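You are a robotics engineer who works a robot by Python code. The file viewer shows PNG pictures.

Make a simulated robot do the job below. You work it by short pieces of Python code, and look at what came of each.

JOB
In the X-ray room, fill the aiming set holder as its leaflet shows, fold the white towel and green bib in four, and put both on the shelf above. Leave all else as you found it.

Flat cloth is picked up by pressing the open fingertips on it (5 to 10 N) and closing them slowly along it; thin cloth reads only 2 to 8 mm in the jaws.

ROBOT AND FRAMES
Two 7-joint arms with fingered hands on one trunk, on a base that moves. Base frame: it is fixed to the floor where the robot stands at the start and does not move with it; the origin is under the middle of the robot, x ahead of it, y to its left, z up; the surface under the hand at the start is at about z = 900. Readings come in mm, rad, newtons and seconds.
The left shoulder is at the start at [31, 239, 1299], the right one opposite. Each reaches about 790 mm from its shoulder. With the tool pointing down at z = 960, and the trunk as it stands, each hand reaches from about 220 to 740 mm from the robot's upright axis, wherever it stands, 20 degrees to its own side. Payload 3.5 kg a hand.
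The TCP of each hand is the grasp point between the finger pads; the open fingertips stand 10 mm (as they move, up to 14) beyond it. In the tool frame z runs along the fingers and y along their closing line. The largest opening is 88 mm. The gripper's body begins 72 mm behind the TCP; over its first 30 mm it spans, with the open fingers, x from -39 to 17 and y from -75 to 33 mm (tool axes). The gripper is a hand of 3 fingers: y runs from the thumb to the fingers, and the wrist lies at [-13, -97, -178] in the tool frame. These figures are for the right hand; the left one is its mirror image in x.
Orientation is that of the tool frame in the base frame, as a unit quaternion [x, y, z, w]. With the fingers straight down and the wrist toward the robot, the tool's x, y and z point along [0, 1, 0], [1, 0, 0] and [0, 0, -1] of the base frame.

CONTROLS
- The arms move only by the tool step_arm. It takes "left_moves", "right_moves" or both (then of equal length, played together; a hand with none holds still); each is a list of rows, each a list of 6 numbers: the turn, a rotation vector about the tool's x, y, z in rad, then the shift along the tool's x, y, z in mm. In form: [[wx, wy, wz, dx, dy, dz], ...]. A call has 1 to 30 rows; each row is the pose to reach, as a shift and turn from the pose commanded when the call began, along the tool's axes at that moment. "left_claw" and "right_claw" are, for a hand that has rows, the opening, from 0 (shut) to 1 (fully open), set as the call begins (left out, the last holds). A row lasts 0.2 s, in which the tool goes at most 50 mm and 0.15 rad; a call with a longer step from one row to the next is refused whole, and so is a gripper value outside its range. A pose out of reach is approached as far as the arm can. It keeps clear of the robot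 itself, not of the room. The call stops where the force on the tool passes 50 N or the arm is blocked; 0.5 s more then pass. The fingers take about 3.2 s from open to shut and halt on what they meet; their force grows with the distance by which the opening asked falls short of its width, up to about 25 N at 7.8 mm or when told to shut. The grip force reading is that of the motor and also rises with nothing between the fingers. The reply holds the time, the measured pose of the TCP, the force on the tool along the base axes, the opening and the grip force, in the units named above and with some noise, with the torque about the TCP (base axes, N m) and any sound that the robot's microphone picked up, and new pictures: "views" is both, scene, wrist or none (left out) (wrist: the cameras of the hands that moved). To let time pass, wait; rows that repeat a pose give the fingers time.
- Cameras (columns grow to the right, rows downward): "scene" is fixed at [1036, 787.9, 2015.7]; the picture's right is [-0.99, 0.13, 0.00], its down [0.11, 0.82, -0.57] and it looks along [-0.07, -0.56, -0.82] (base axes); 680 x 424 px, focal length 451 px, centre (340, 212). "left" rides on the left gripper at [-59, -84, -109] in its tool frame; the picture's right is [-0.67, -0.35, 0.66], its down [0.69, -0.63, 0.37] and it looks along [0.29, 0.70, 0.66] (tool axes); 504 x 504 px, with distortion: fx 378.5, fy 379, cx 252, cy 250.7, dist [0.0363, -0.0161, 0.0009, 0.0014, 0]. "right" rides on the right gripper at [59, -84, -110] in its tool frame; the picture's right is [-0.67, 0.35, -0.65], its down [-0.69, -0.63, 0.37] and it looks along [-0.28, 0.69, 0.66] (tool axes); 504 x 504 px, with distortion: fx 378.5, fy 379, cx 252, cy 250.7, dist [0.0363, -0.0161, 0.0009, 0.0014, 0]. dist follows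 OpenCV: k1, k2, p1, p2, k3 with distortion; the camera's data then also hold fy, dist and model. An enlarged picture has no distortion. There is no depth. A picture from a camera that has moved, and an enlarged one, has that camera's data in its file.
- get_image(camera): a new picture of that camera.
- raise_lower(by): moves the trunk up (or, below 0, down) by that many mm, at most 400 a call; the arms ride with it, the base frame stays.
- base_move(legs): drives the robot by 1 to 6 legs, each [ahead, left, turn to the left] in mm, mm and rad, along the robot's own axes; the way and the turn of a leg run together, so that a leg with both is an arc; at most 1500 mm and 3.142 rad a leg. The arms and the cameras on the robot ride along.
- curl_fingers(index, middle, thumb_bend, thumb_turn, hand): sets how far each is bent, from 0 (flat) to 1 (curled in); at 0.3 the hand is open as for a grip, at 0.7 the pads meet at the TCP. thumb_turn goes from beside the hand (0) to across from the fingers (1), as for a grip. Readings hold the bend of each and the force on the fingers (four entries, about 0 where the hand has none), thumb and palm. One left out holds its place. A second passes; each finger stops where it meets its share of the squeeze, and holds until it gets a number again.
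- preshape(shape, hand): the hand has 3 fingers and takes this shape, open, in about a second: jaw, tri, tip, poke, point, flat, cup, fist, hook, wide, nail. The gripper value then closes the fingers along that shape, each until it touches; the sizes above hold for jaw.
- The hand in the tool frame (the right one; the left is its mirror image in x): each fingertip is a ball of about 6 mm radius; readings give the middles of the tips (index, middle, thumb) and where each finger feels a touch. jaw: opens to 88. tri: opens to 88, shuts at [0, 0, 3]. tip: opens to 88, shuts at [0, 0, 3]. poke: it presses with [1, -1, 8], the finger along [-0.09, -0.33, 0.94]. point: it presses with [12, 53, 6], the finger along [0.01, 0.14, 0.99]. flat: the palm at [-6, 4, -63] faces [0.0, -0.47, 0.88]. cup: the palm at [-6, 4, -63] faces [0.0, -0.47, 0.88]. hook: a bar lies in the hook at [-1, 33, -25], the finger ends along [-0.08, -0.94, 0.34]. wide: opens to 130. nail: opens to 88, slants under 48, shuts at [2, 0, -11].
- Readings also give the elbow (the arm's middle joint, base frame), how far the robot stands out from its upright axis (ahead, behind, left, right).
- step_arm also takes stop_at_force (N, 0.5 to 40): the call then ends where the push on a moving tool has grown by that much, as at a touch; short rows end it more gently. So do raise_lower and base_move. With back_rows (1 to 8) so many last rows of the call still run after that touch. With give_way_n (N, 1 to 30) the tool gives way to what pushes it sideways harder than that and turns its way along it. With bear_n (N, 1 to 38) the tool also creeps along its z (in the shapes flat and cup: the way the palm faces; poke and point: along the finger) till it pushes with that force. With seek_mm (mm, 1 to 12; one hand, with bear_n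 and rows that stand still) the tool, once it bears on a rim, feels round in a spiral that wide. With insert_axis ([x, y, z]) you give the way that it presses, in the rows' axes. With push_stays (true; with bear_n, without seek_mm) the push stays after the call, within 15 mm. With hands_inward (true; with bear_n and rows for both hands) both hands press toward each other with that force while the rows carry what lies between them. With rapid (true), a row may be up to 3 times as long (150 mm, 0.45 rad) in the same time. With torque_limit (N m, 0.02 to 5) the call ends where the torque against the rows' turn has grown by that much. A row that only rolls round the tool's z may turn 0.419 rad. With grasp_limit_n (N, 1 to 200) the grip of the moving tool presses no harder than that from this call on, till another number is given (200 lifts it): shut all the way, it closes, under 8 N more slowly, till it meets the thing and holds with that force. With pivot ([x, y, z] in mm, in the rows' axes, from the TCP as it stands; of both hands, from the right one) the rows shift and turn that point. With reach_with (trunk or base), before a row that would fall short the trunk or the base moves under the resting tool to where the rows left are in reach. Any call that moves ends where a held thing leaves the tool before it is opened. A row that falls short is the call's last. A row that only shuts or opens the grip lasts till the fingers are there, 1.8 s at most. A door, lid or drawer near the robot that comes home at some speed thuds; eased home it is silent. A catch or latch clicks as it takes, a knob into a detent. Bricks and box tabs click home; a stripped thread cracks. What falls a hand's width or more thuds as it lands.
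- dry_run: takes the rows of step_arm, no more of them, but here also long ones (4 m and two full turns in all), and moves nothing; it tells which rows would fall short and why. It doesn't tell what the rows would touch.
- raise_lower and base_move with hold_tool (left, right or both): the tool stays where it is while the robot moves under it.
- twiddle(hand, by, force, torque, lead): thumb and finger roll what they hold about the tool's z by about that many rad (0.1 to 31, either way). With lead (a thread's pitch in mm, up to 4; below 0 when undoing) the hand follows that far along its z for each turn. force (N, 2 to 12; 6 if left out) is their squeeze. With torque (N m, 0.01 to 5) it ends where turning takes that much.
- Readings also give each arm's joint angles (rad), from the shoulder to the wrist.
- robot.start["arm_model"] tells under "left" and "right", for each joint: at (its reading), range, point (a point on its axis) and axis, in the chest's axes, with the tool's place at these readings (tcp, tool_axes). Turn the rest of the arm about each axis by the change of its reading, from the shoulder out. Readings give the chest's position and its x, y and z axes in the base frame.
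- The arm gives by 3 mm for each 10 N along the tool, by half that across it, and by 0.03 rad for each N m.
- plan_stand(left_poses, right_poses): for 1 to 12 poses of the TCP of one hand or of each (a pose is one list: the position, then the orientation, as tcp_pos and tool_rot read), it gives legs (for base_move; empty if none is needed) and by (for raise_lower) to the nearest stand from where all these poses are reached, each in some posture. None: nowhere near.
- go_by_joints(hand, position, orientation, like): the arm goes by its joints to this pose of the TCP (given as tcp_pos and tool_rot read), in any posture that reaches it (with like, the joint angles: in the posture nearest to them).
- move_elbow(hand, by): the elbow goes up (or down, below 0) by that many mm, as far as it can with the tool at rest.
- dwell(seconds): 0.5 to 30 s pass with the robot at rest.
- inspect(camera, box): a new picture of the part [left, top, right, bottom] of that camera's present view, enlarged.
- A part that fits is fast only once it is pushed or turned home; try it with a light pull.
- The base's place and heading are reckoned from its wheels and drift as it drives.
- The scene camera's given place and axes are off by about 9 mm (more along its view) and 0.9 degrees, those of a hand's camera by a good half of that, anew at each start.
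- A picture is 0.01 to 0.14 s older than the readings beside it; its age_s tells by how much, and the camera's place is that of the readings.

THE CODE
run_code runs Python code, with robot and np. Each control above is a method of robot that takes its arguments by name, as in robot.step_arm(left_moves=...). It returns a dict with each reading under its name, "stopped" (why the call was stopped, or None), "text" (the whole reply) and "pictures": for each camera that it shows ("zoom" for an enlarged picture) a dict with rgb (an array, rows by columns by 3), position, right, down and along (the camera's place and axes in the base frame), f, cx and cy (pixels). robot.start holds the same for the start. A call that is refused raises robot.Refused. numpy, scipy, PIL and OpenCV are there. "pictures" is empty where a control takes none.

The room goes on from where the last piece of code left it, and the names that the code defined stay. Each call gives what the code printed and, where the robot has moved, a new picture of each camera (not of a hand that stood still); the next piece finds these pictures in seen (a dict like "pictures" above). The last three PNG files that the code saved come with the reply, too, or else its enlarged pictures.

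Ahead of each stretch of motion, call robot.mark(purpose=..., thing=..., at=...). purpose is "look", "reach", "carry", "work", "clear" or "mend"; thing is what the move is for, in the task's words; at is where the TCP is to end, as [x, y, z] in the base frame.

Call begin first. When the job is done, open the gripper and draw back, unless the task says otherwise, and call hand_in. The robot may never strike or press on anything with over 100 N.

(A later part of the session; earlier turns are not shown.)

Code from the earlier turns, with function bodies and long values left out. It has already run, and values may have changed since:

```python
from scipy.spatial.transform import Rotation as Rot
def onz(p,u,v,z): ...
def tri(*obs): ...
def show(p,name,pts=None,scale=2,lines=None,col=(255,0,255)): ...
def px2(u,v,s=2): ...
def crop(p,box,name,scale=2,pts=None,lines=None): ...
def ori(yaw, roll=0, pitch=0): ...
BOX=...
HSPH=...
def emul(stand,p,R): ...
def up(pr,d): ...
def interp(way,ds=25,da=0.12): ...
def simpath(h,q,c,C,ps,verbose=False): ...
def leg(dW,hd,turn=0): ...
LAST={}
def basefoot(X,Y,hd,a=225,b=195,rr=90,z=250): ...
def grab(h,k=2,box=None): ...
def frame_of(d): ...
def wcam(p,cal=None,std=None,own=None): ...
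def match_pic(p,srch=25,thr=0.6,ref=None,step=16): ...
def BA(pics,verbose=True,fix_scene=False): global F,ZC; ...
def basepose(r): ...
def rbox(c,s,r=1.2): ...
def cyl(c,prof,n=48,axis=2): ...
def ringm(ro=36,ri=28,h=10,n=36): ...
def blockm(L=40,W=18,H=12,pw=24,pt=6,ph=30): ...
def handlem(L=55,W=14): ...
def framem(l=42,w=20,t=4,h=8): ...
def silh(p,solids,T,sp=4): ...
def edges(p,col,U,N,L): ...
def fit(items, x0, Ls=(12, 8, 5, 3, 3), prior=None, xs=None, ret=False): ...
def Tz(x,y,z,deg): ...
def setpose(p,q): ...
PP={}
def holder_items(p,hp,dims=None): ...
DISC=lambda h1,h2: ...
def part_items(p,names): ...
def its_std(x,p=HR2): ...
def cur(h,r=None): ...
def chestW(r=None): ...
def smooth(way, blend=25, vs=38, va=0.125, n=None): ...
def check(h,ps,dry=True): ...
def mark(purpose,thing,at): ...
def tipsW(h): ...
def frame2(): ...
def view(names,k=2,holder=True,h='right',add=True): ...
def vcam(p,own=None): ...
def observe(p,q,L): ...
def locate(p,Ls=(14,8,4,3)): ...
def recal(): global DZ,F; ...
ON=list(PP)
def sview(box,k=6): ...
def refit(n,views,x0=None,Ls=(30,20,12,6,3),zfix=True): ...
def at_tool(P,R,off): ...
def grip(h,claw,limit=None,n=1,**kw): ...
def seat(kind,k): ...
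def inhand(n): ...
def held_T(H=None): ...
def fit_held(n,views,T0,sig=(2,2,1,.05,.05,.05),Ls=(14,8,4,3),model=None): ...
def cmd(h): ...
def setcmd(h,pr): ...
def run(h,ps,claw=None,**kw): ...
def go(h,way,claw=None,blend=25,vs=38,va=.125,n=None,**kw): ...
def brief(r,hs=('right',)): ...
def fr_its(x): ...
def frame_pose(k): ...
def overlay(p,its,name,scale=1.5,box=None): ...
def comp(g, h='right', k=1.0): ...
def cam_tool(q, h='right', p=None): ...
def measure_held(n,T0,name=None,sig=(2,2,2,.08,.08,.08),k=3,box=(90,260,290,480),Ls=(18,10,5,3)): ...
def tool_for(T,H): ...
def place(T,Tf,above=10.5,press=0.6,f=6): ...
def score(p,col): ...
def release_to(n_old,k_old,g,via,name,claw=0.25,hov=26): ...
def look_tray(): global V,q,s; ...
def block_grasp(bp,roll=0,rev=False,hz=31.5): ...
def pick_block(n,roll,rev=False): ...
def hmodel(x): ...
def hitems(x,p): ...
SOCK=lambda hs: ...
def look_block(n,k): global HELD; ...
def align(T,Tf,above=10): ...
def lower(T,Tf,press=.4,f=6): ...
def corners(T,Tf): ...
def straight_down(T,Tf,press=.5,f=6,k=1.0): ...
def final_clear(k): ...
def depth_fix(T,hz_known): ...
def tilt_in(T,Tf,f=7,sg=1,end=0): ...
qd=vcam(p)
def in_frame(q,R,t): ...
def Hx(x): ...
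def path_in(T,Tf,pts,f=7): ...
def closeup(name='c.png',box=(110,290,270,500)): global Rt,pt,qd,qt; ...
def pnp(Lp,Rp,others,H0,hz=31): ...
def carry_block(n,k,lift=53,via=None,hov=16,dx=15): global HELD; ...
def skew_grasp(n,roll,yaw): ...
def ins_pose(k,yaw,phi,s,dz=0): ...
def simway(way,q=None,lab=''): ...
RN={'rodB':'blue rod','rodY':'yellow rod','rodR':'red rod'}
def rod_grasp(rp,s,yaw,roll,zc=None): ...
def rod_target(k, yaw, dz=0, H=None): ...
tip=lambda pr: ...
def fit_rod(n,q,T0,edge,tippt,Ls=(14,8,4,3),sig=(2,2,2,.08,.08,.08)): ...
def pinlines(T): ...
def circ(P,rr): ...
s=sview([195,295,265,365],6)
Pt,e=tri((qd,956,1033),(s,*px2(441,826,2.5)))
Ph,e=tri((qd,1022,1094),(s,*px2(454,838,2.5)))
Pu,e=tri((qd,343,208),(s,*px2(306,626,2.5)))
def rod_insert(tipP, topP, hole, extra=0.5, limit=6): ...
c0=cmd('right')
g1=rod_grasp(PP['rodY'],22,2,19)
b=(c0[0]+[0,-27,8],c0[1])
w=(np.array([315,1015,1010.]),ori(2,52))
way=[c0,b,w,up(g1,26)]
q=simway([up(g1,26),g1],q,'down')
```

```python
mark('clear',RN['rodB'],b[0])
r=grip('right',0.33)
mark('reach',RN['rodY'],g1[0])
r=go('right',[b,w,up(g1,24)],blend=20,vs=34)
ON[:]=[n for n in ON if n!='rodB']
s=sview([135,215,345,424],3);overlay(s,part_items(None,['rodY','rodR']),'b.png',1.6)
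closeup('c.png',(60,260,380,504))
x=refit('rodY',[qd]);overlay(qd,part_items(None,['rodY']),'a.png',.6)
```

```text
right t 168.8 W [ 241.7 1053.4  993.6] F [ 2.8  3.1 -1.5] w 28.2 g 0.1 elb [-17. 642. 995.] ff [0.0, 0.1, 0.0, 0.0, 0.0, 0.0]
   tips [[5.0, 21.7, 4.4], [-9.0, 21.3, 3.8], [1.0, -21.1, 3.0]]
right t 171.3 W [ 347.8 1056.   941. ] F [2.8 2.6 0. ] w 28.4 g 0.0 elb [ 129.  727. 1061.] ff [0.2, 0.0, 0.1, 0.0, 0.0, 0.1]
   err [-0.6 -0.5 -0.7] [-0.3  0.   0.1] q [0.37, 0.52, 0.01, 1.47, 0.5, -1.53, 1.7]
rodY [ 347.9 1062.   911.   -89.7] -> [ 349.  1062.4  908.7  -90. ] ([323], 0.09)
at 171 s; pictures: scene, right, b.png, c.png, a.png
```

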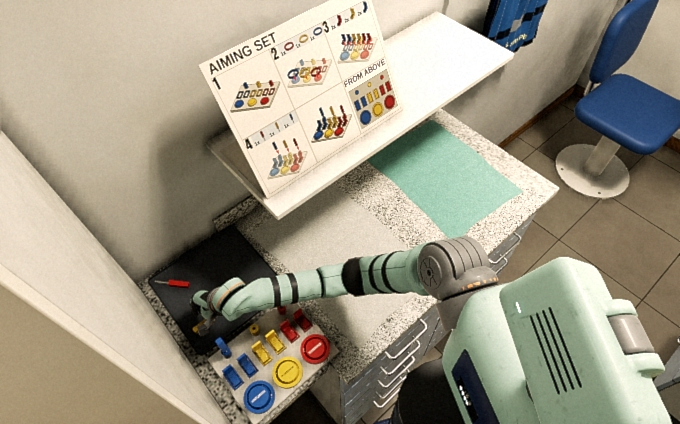

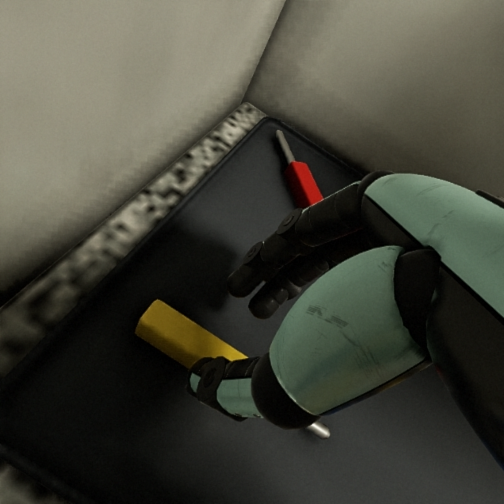

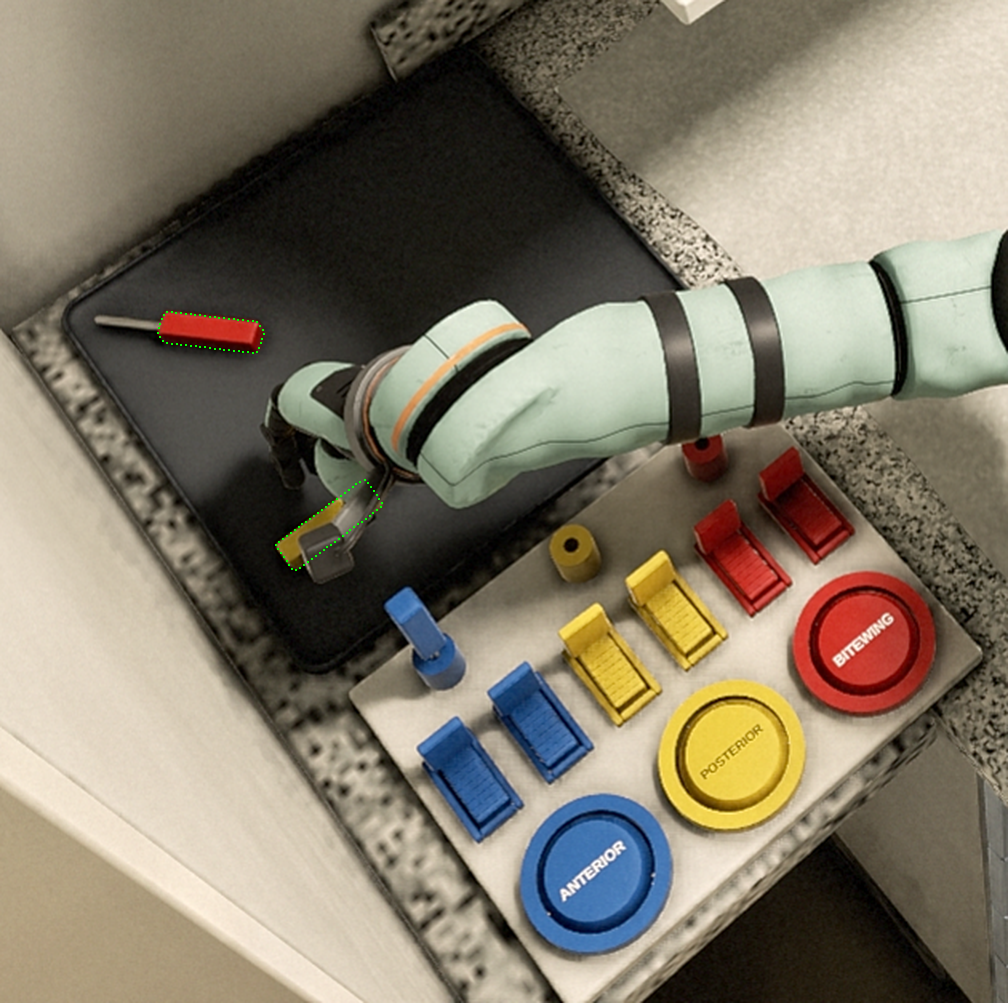

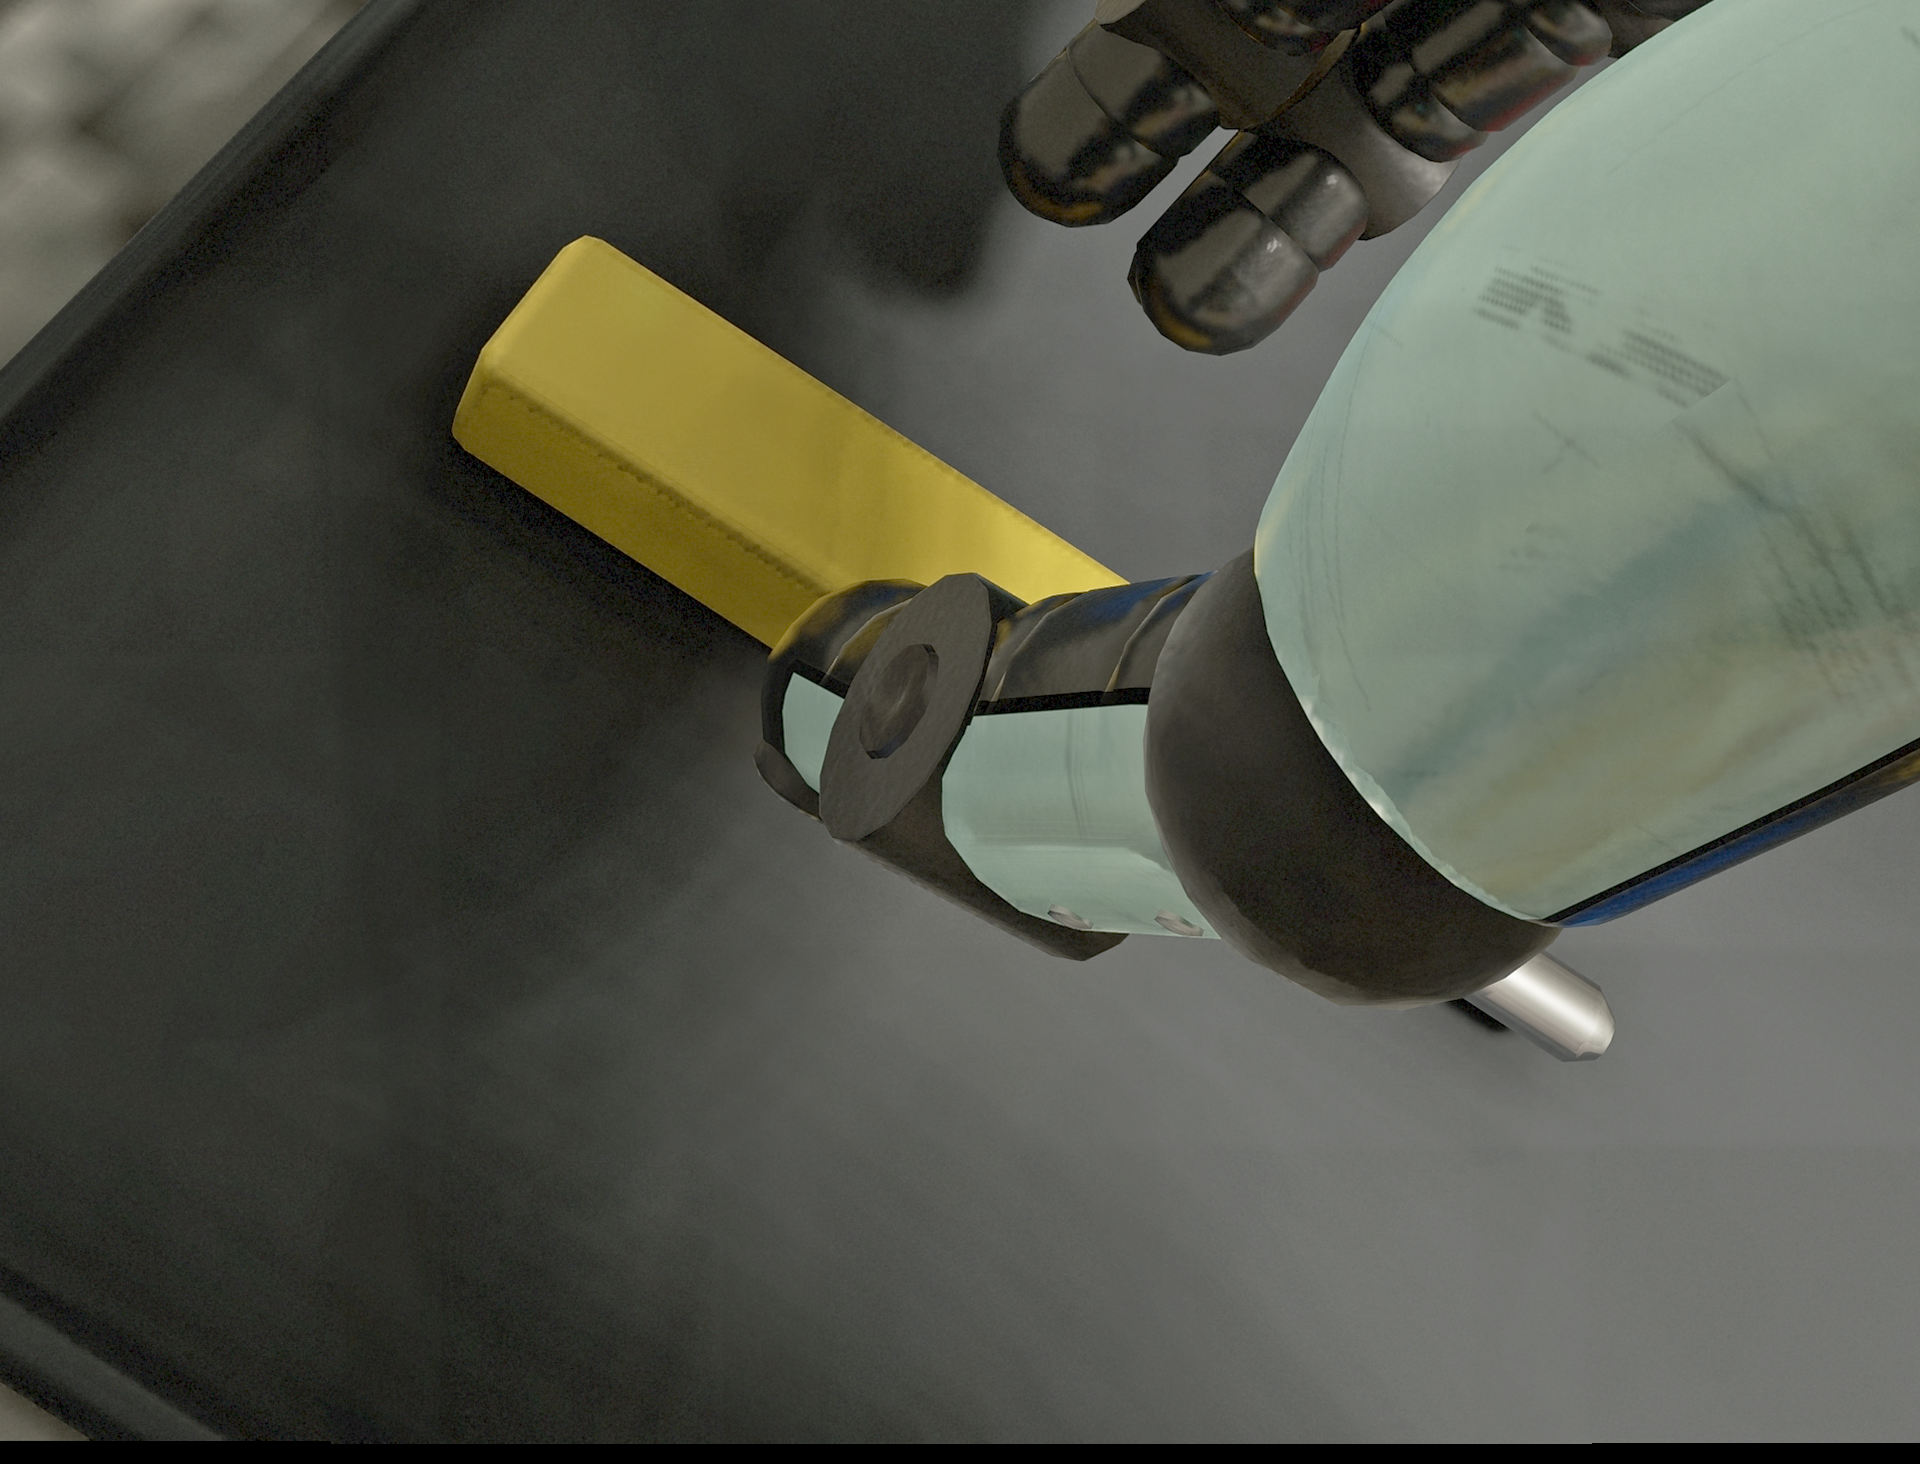

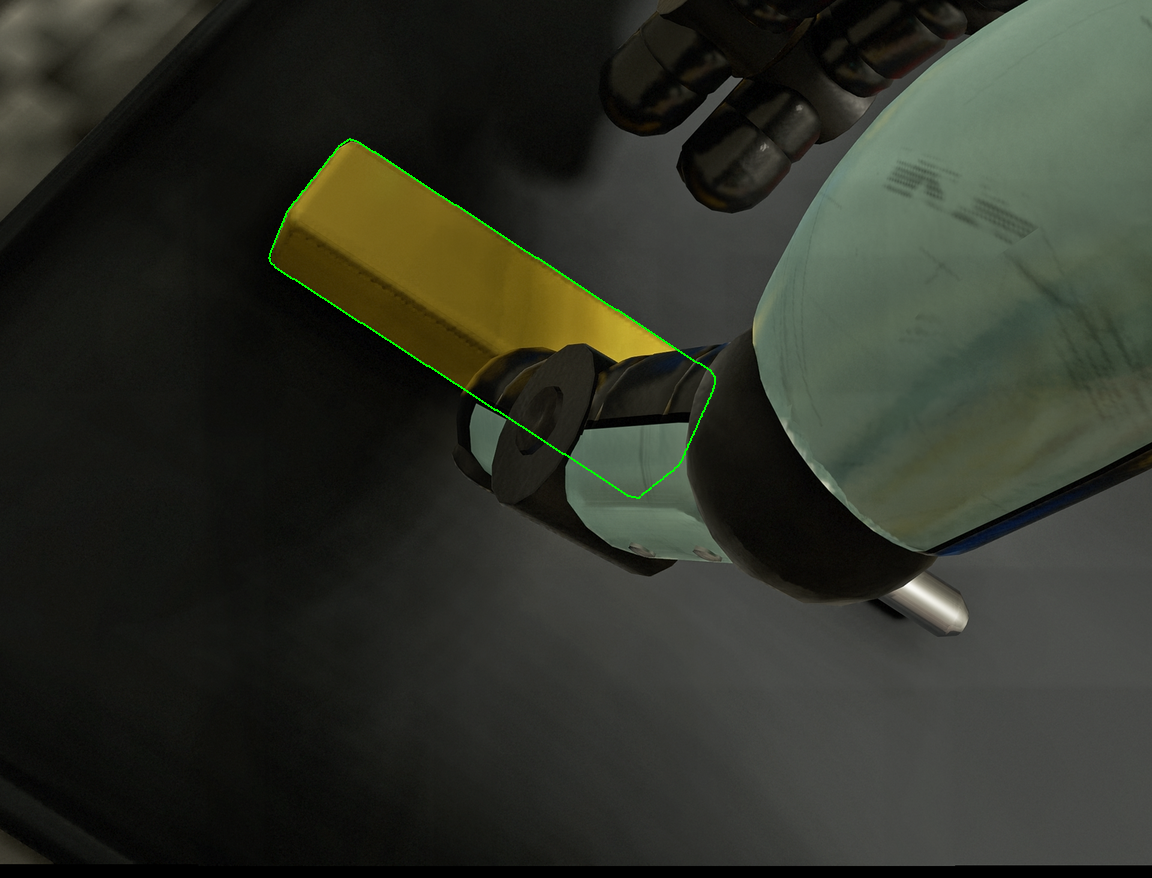

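```python
PP['rodY'][:]=[347.9,1062,911.1,-89.9]
g1=rod_grasp(PP['rodY'],22,1,19)
r=go('right',[up(comp(g1,k=.7),.2)],vs=14)
assert not r['stopped'] and np.linalg.norm(cur('right')[0]-g1[0])<2.5
r=grip('right',0,10);assert 7<r['right_width']<14
closeup('c.png',(100,260,380,500));x=refit('rodY',[qd],x0=[347.9,1062,910.5,-89.9])
d_=PP['rodY'][:3]-qd['position'];PP['rodY'][:3]=qd['position']+d_*(911.1-qd['position'][2])/d_[2];print(PP['rodY'])
H1=inhand('rodY');rp2=np.array([410,975,911.7,-90.])
g1b=tool_for(Tz(*rp2),H1);c0=cmd('right')
ps=smooth([c0,up(c0,9),up(g1b,9),g1b],9,30,.12);assert check('right',ps)>15
mark('carry',RN['rodY'],g1b[0]);r=run('right',ps)
closeup('c.png',(100,260,380,500));x=refit('rodY',[qd],x0=[410,975,910,-90])
d_=PP['rodY'][:3]-qd['position'];PP['rodY'][:3]=qd['position']+d_*(911.1-qd['position'][2])/d_[2];print(PP['rodY'])
overlay(qd,part_items(None,['rodY']),'a.png',.6)
```

```text
right t 172.6 W [ 348.3 1056.9  917.8] F [1.8 0.6 1.4] w 28.4 g 0.0 elb [ 124.  728. 1057.] ff [0.0, 0.0, 0.1, 0.1, 0.0, 0.1]
   err [-0.5  0.  -0.6] [-0.4  0.  -0.2] q [0.36, 0.51, -0.01, 1.41, 0.43, -1.45, 1.72]
right t 174.2 W [ 348.1 1056.1  917.8] F [1.7 0.9 1.3] w 10.2 g 10.3 elb [ 124.  728. 1057.] ff [7.0, 2.6, 0.1, 0.0, 9.6, 0.0]
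   tips [[5.1, 8.9, 3.2], [-8.4, 11.1, 2.8], [0.5, -12.1, 2.3]]
rodY [ 347.9 1062.   911.1  -89.9] -> [ 348.1 1060.9  909.   -86.5] ([302], 0.12)
[ 346.8 1061.1  911.1  -86.5]
sim err 0.2 {'cupboard': (39, 4, 0), 'nook': (51, 9, 5), 'plates': (58, 18, 0), 'sockets': (54, 9, 0), 'tray': (39, 9, 5), 'rodB': (33, 4, 0)} q [ 0.23  0.65  0.11  1.42  0.54 -1.35  1.62] q4 1.42 1.45
dry: every row is in reach
right t 175.9 W [410.2 969.6 918.1] F [ 3.5 -0.3 -0.6] w 10.0 g 9.9 elb [ 144.  669. 1067.] ff [6.8, 2.5, 0.1, 0.1, 9.4, 0.0]
   err [-0.7 -0.3 -0.3] [-0.2 -0.  -0.2] q [0.22, 0.65, 0.11, 1.44, 0.55, -1.37, 1.64]
rodY [ 346.8 1061.1  911.1  -86.5] -> [411.2 974.6 907.8 -91.1] ([297], 1.03)
[409.2 975.  911.1 -91.1]
at 176 s; pictures: scene, right, c.png, a.png
```

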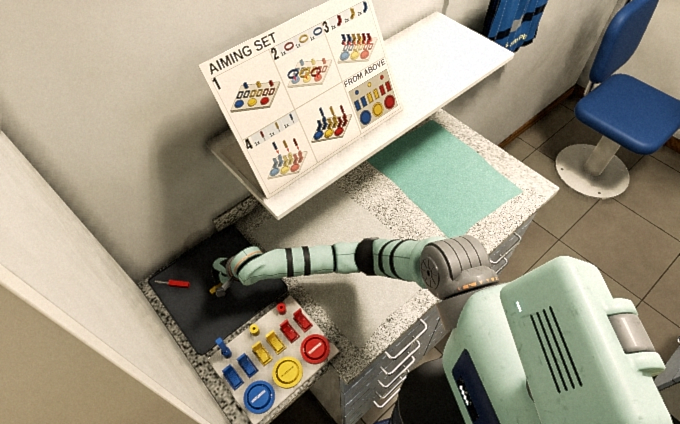

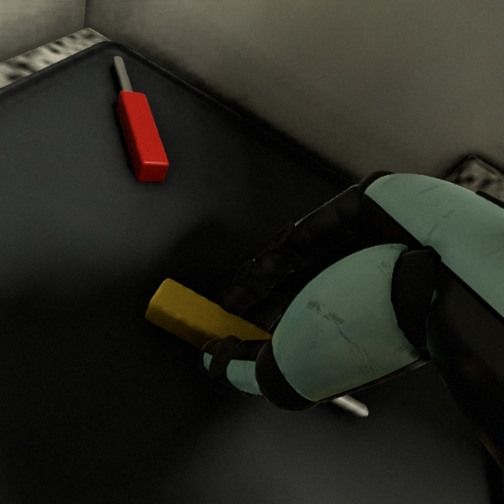

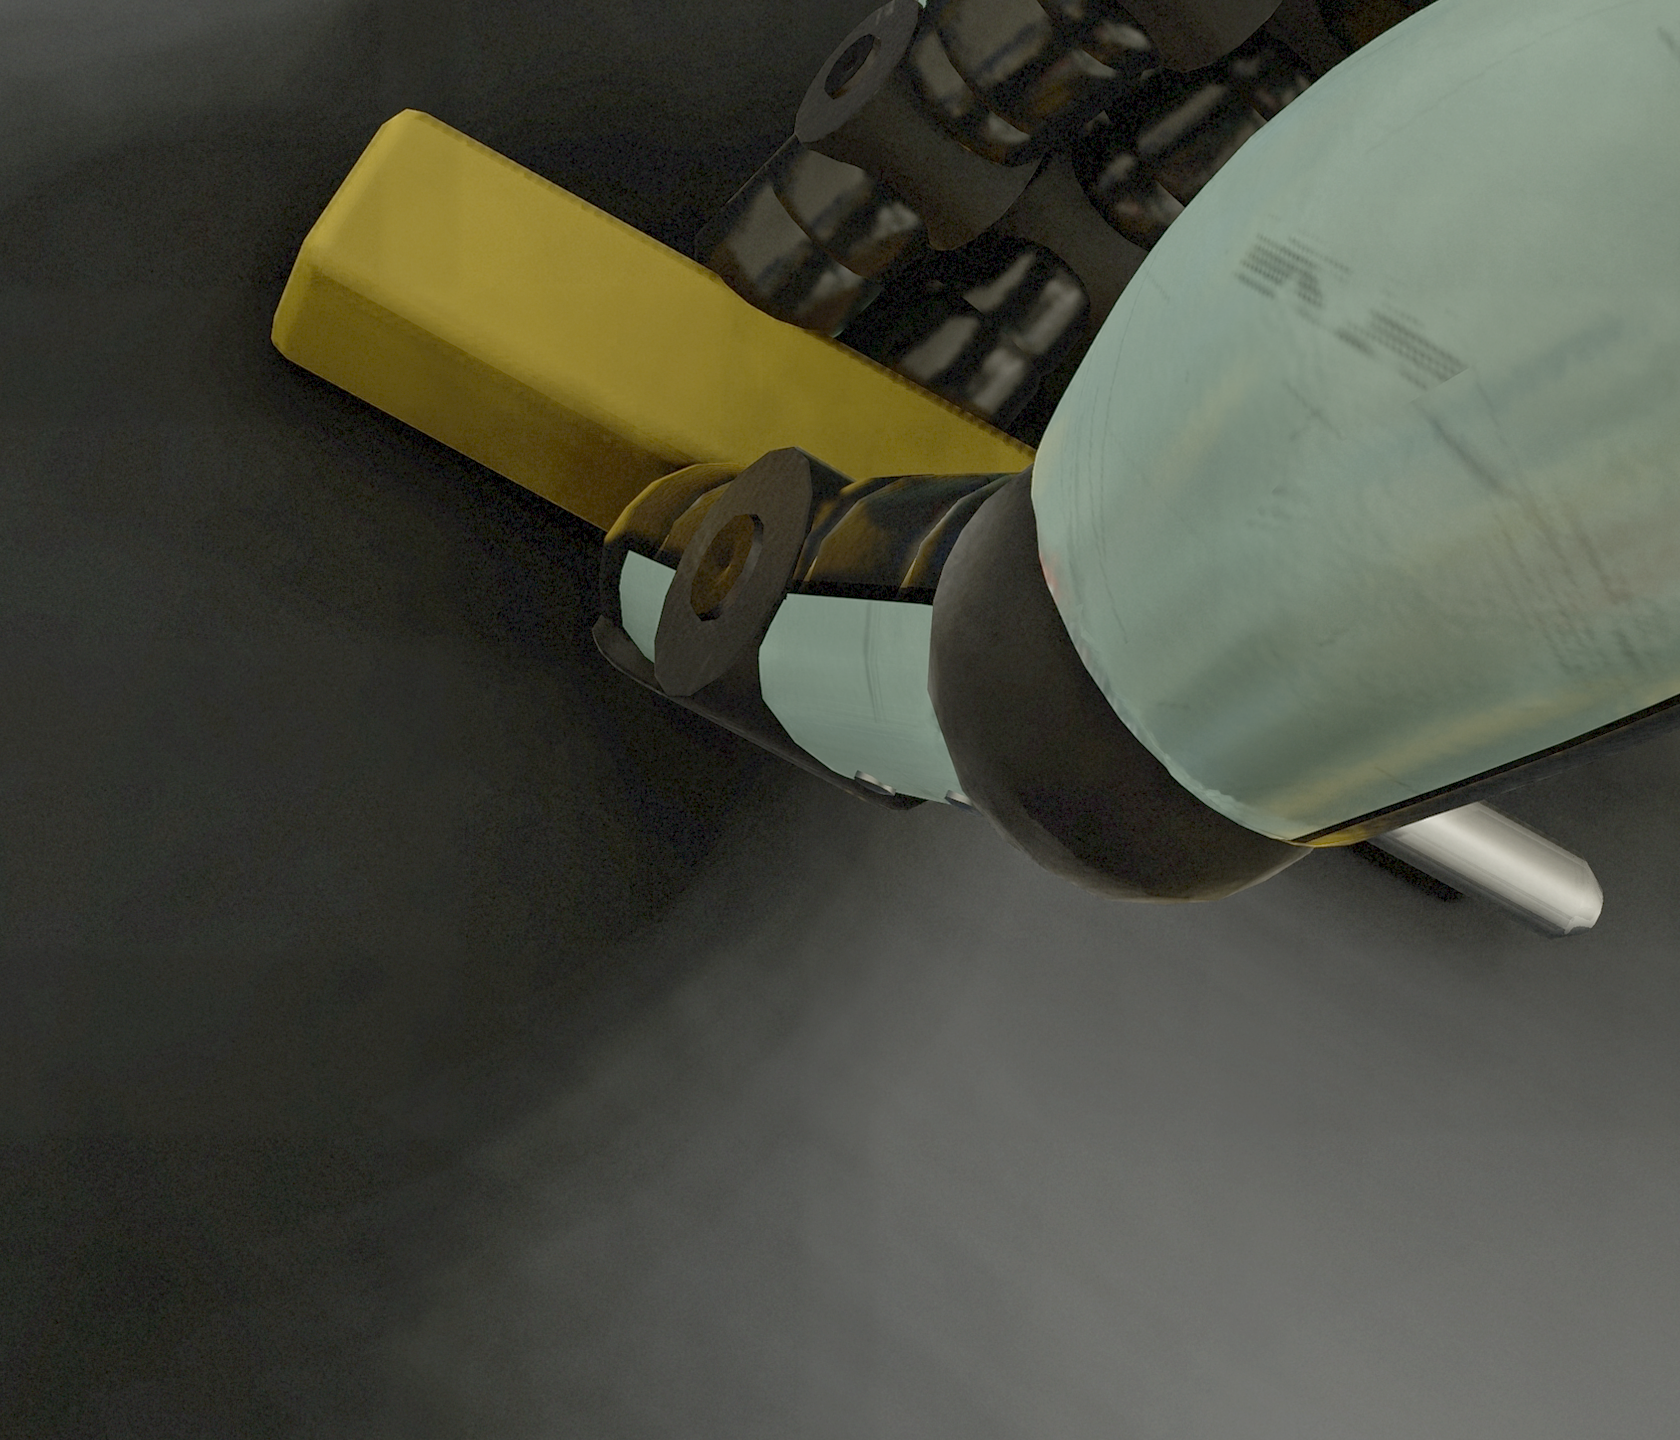

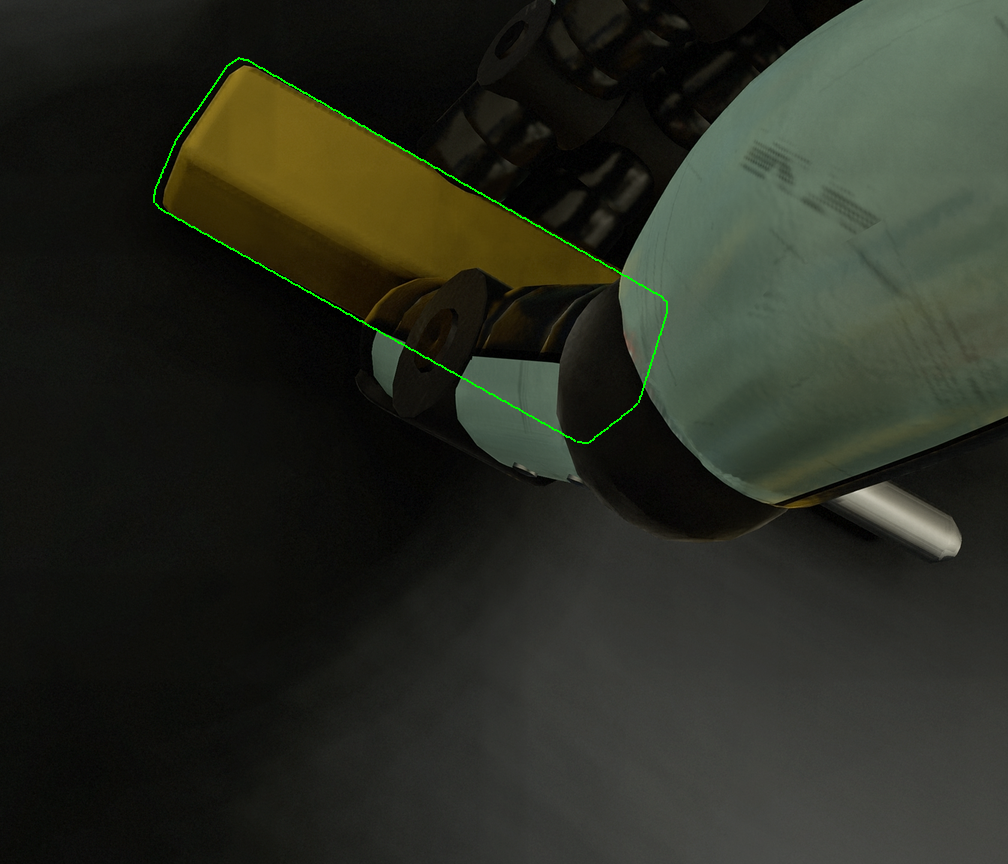

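```python
def rod_refit(n,x0=None):
    x=refit(n,[qd],x0=x0);d_=PP[n][:3]-qd['position'];PP[n][:3]=qd['position']+d_*(911.1-qd['position'][2])/d_[2];print(PP[n])
def regrip(n):
    yw=PP[n][3]+90;g2=rod_grasp(PP[n],38,yw,-15);print(g2[0])
    c0=cmd('right');mid=((c0[0]+g2[0])/2+[0,0,2],ori(yw,2))
    ps=[c0,c0]+smooth([c0,mid,comp(g2,k=.7)],5,25,.12)
    assert check('right',ps)>15
    mark('reach',RN[n],g2[0]);r=run('right',ps,0.30);print(tipsW('right'))
    closeup('c.png',(150,270,350,480));old=PP[n].copy();rod_refit(n)
    assert np.linalg.norm(PP[n][:2]-old[:2])<3.5 and not r['stopped']
    r=grip('right',0,14);print(r['right_touch'])
    closeup('c.png',(150,270,350,480));rod_refit(n);overlay(qd,part_items(None,[n]),'a.png',.7)
PP['rodY'][:]=[409.5,974.4,911.1,-91]
regrip('rodY')
```

```text
[410.2 986.6 916.8]
sim err 0.4 {'nook': (51, 9, 8), 'tray': (39, 9, 8), 'rodB': (42, 4, 7), 'cupboard': (32, 4, 8)} q [ 0.61  0.6  -0.1   1.    0.48 -1.79  1.56] q4 1.0 1.42
dry: every row is in reach
right t 179.1 W [410.4 986.9 917.6] F [ 1.6 -0.9  1. ] w 25.5 g 0.1 elb [ 156.  780. 1105.] ff [0.1, 0.0, 0.1, 0.1, 0.0, 0.1]
   err [-0.3  0.   0.5] [-0.2 -0.1 -0.3] q [0.6, 0.58, -0.07, 1.02, 0.46, -1.81, 1.56]
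[[430.1 990.3 912.6]
 [429.2 977.6 916.6]
 [390.1 986.6 914.4]]
rodY [409.5 974.4 911.1 -91. ] -> [410.4 972.9 909.8 -90.2] ([249], 0.11)
[409.4 974.2 911.1 -90.2]
right t 180.4 W [410.5 986.7 917.4] F [ 1.5 -0.8  1.1] w 9.7 g 13.9 elb [ 156.  779. 1105.] ff [8.8, 3.5, 0.1, 0.1, 12.4, 0.0]
   tips [[5.2, 9.6, 3.0], [-9.6, 9.3, 2.8], [0.1, -12.0, 2.6]]
[[5.2, 5.8, 3.4], [-9.1, 5.5, 2.8], [0.2, -8.2, 2.6]]
rodY [409.4 974.2 911.1 -90.2] -> [410.5 973.1 910.6 -90.3] ([248], 0.3)
[410.1 973.6 911.1 -90.3]
at 180 s; pictures: scene, right, c.png, a.png
```

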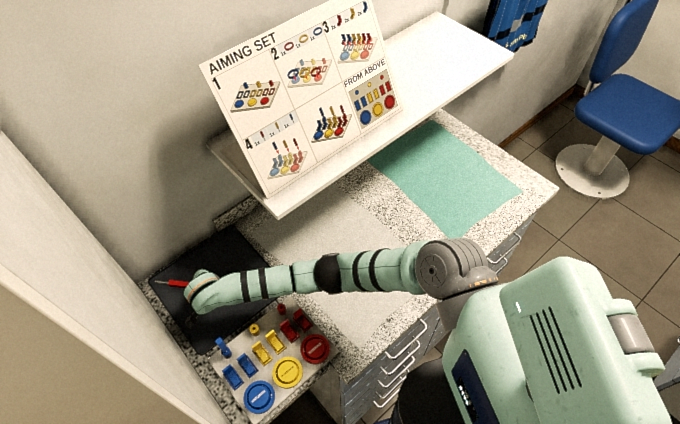

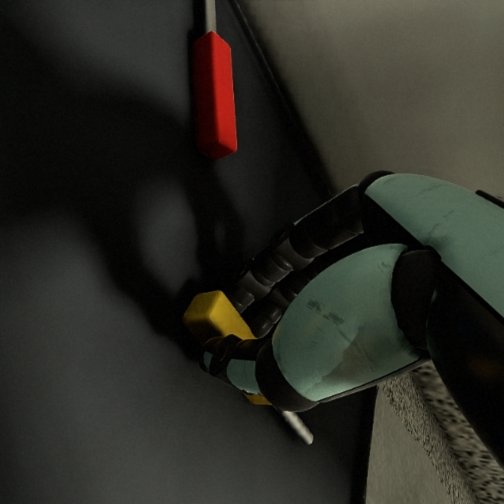

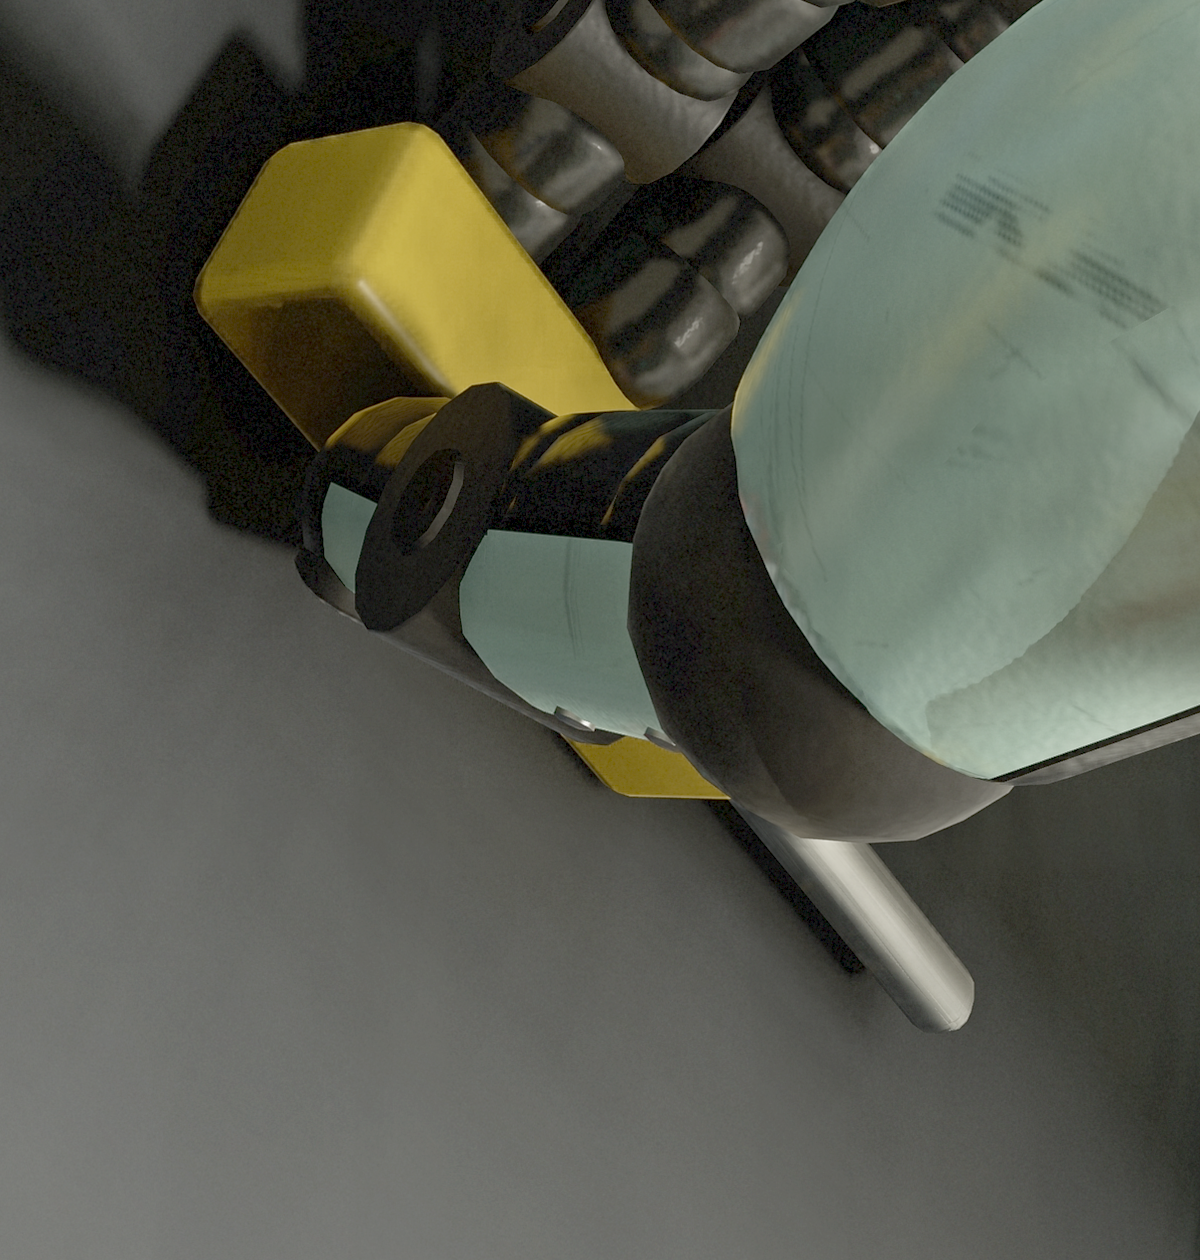

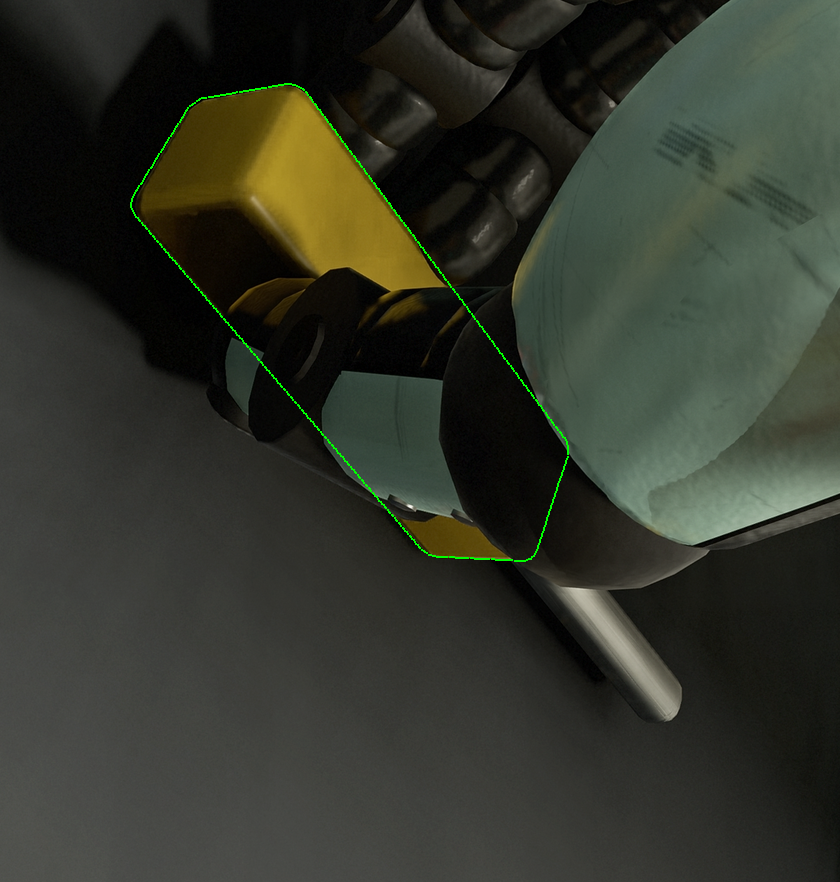

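```python
HELD=inhand('rodY');c0=cmd('right')
I=rod_target(1,0);I=(I[0]+[.9,-.6,0],I[1]);hv=up(I,36)
w1=(c0[0]+[-6,-3,30],ori(0,-4));w2=(np.array([328,975,1012.]),ori(0,54))
ps=smooth([c0,w1,w2,hv],25,34,.12);print(len(ps));m=check('right',ps)
print(np.array([tip(p_) for p_ in ps]).round().T)
if m>15:
    mark('carry',RN['rodY'],I[0])
    r=run('right',ps);print(r['right_touch'])
    closeup('c.png',(150,270,370,500))
    s=sview([220,280,280,345],6);show(s,'b.png',scale=3,lines=pinlines(held_T())+[circ(seat('sock',1),4)])
```

```text
15
sim err 0.1 {'cupboard': (36, 4, 0), 'nook': (57, 9, 0), 'tray': (45, 9, 0), 'rodB': (42, 4, 0), 'shelf': (41, 3, 7), 'counter': (54, 17, 14), 'plates': (56, 0, 14)} q [-0.3   0.19  0.26  2.13  0.41 -0.59  1.59] q4 1.07 2.13
dry: every row is in reach
[[409. 406. 399. 391. 382. 373. 365. 356. 347. 337. 325. 305. 278. 251. 242.]
 [906. 906. 907. 910. 913. 918. 923. 929. 936. 943. 951. 958. 965. 972. 974.]
 [913. 922. 924. 923. 923. 923. 923. 924. 927. 930. 933. 937. 941. 946. 948.]]
right t 183.9 W [ 241.5  968.1 1028.2] F [ 2.7  2.2 -3.7] w 9.4 g 13.7 elb [ -32.  573. 1007.] ff [8.6, 4.3, 0.0, 0.1, 13.1, 0.0]
   err [-1.   0.1 -0.2] [-0.3 -0.1 -0.2] q [-0.3, 0.19, 0.26, 2.14, 0.41, -0.61, 1.6]
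[[5.0, 6.5, 3.3], [-8.9, 6.4, 3.0], [-1.1, -7.7, 2.8]]
at 184 s; pictures: scene, right, c.png, b.png
```

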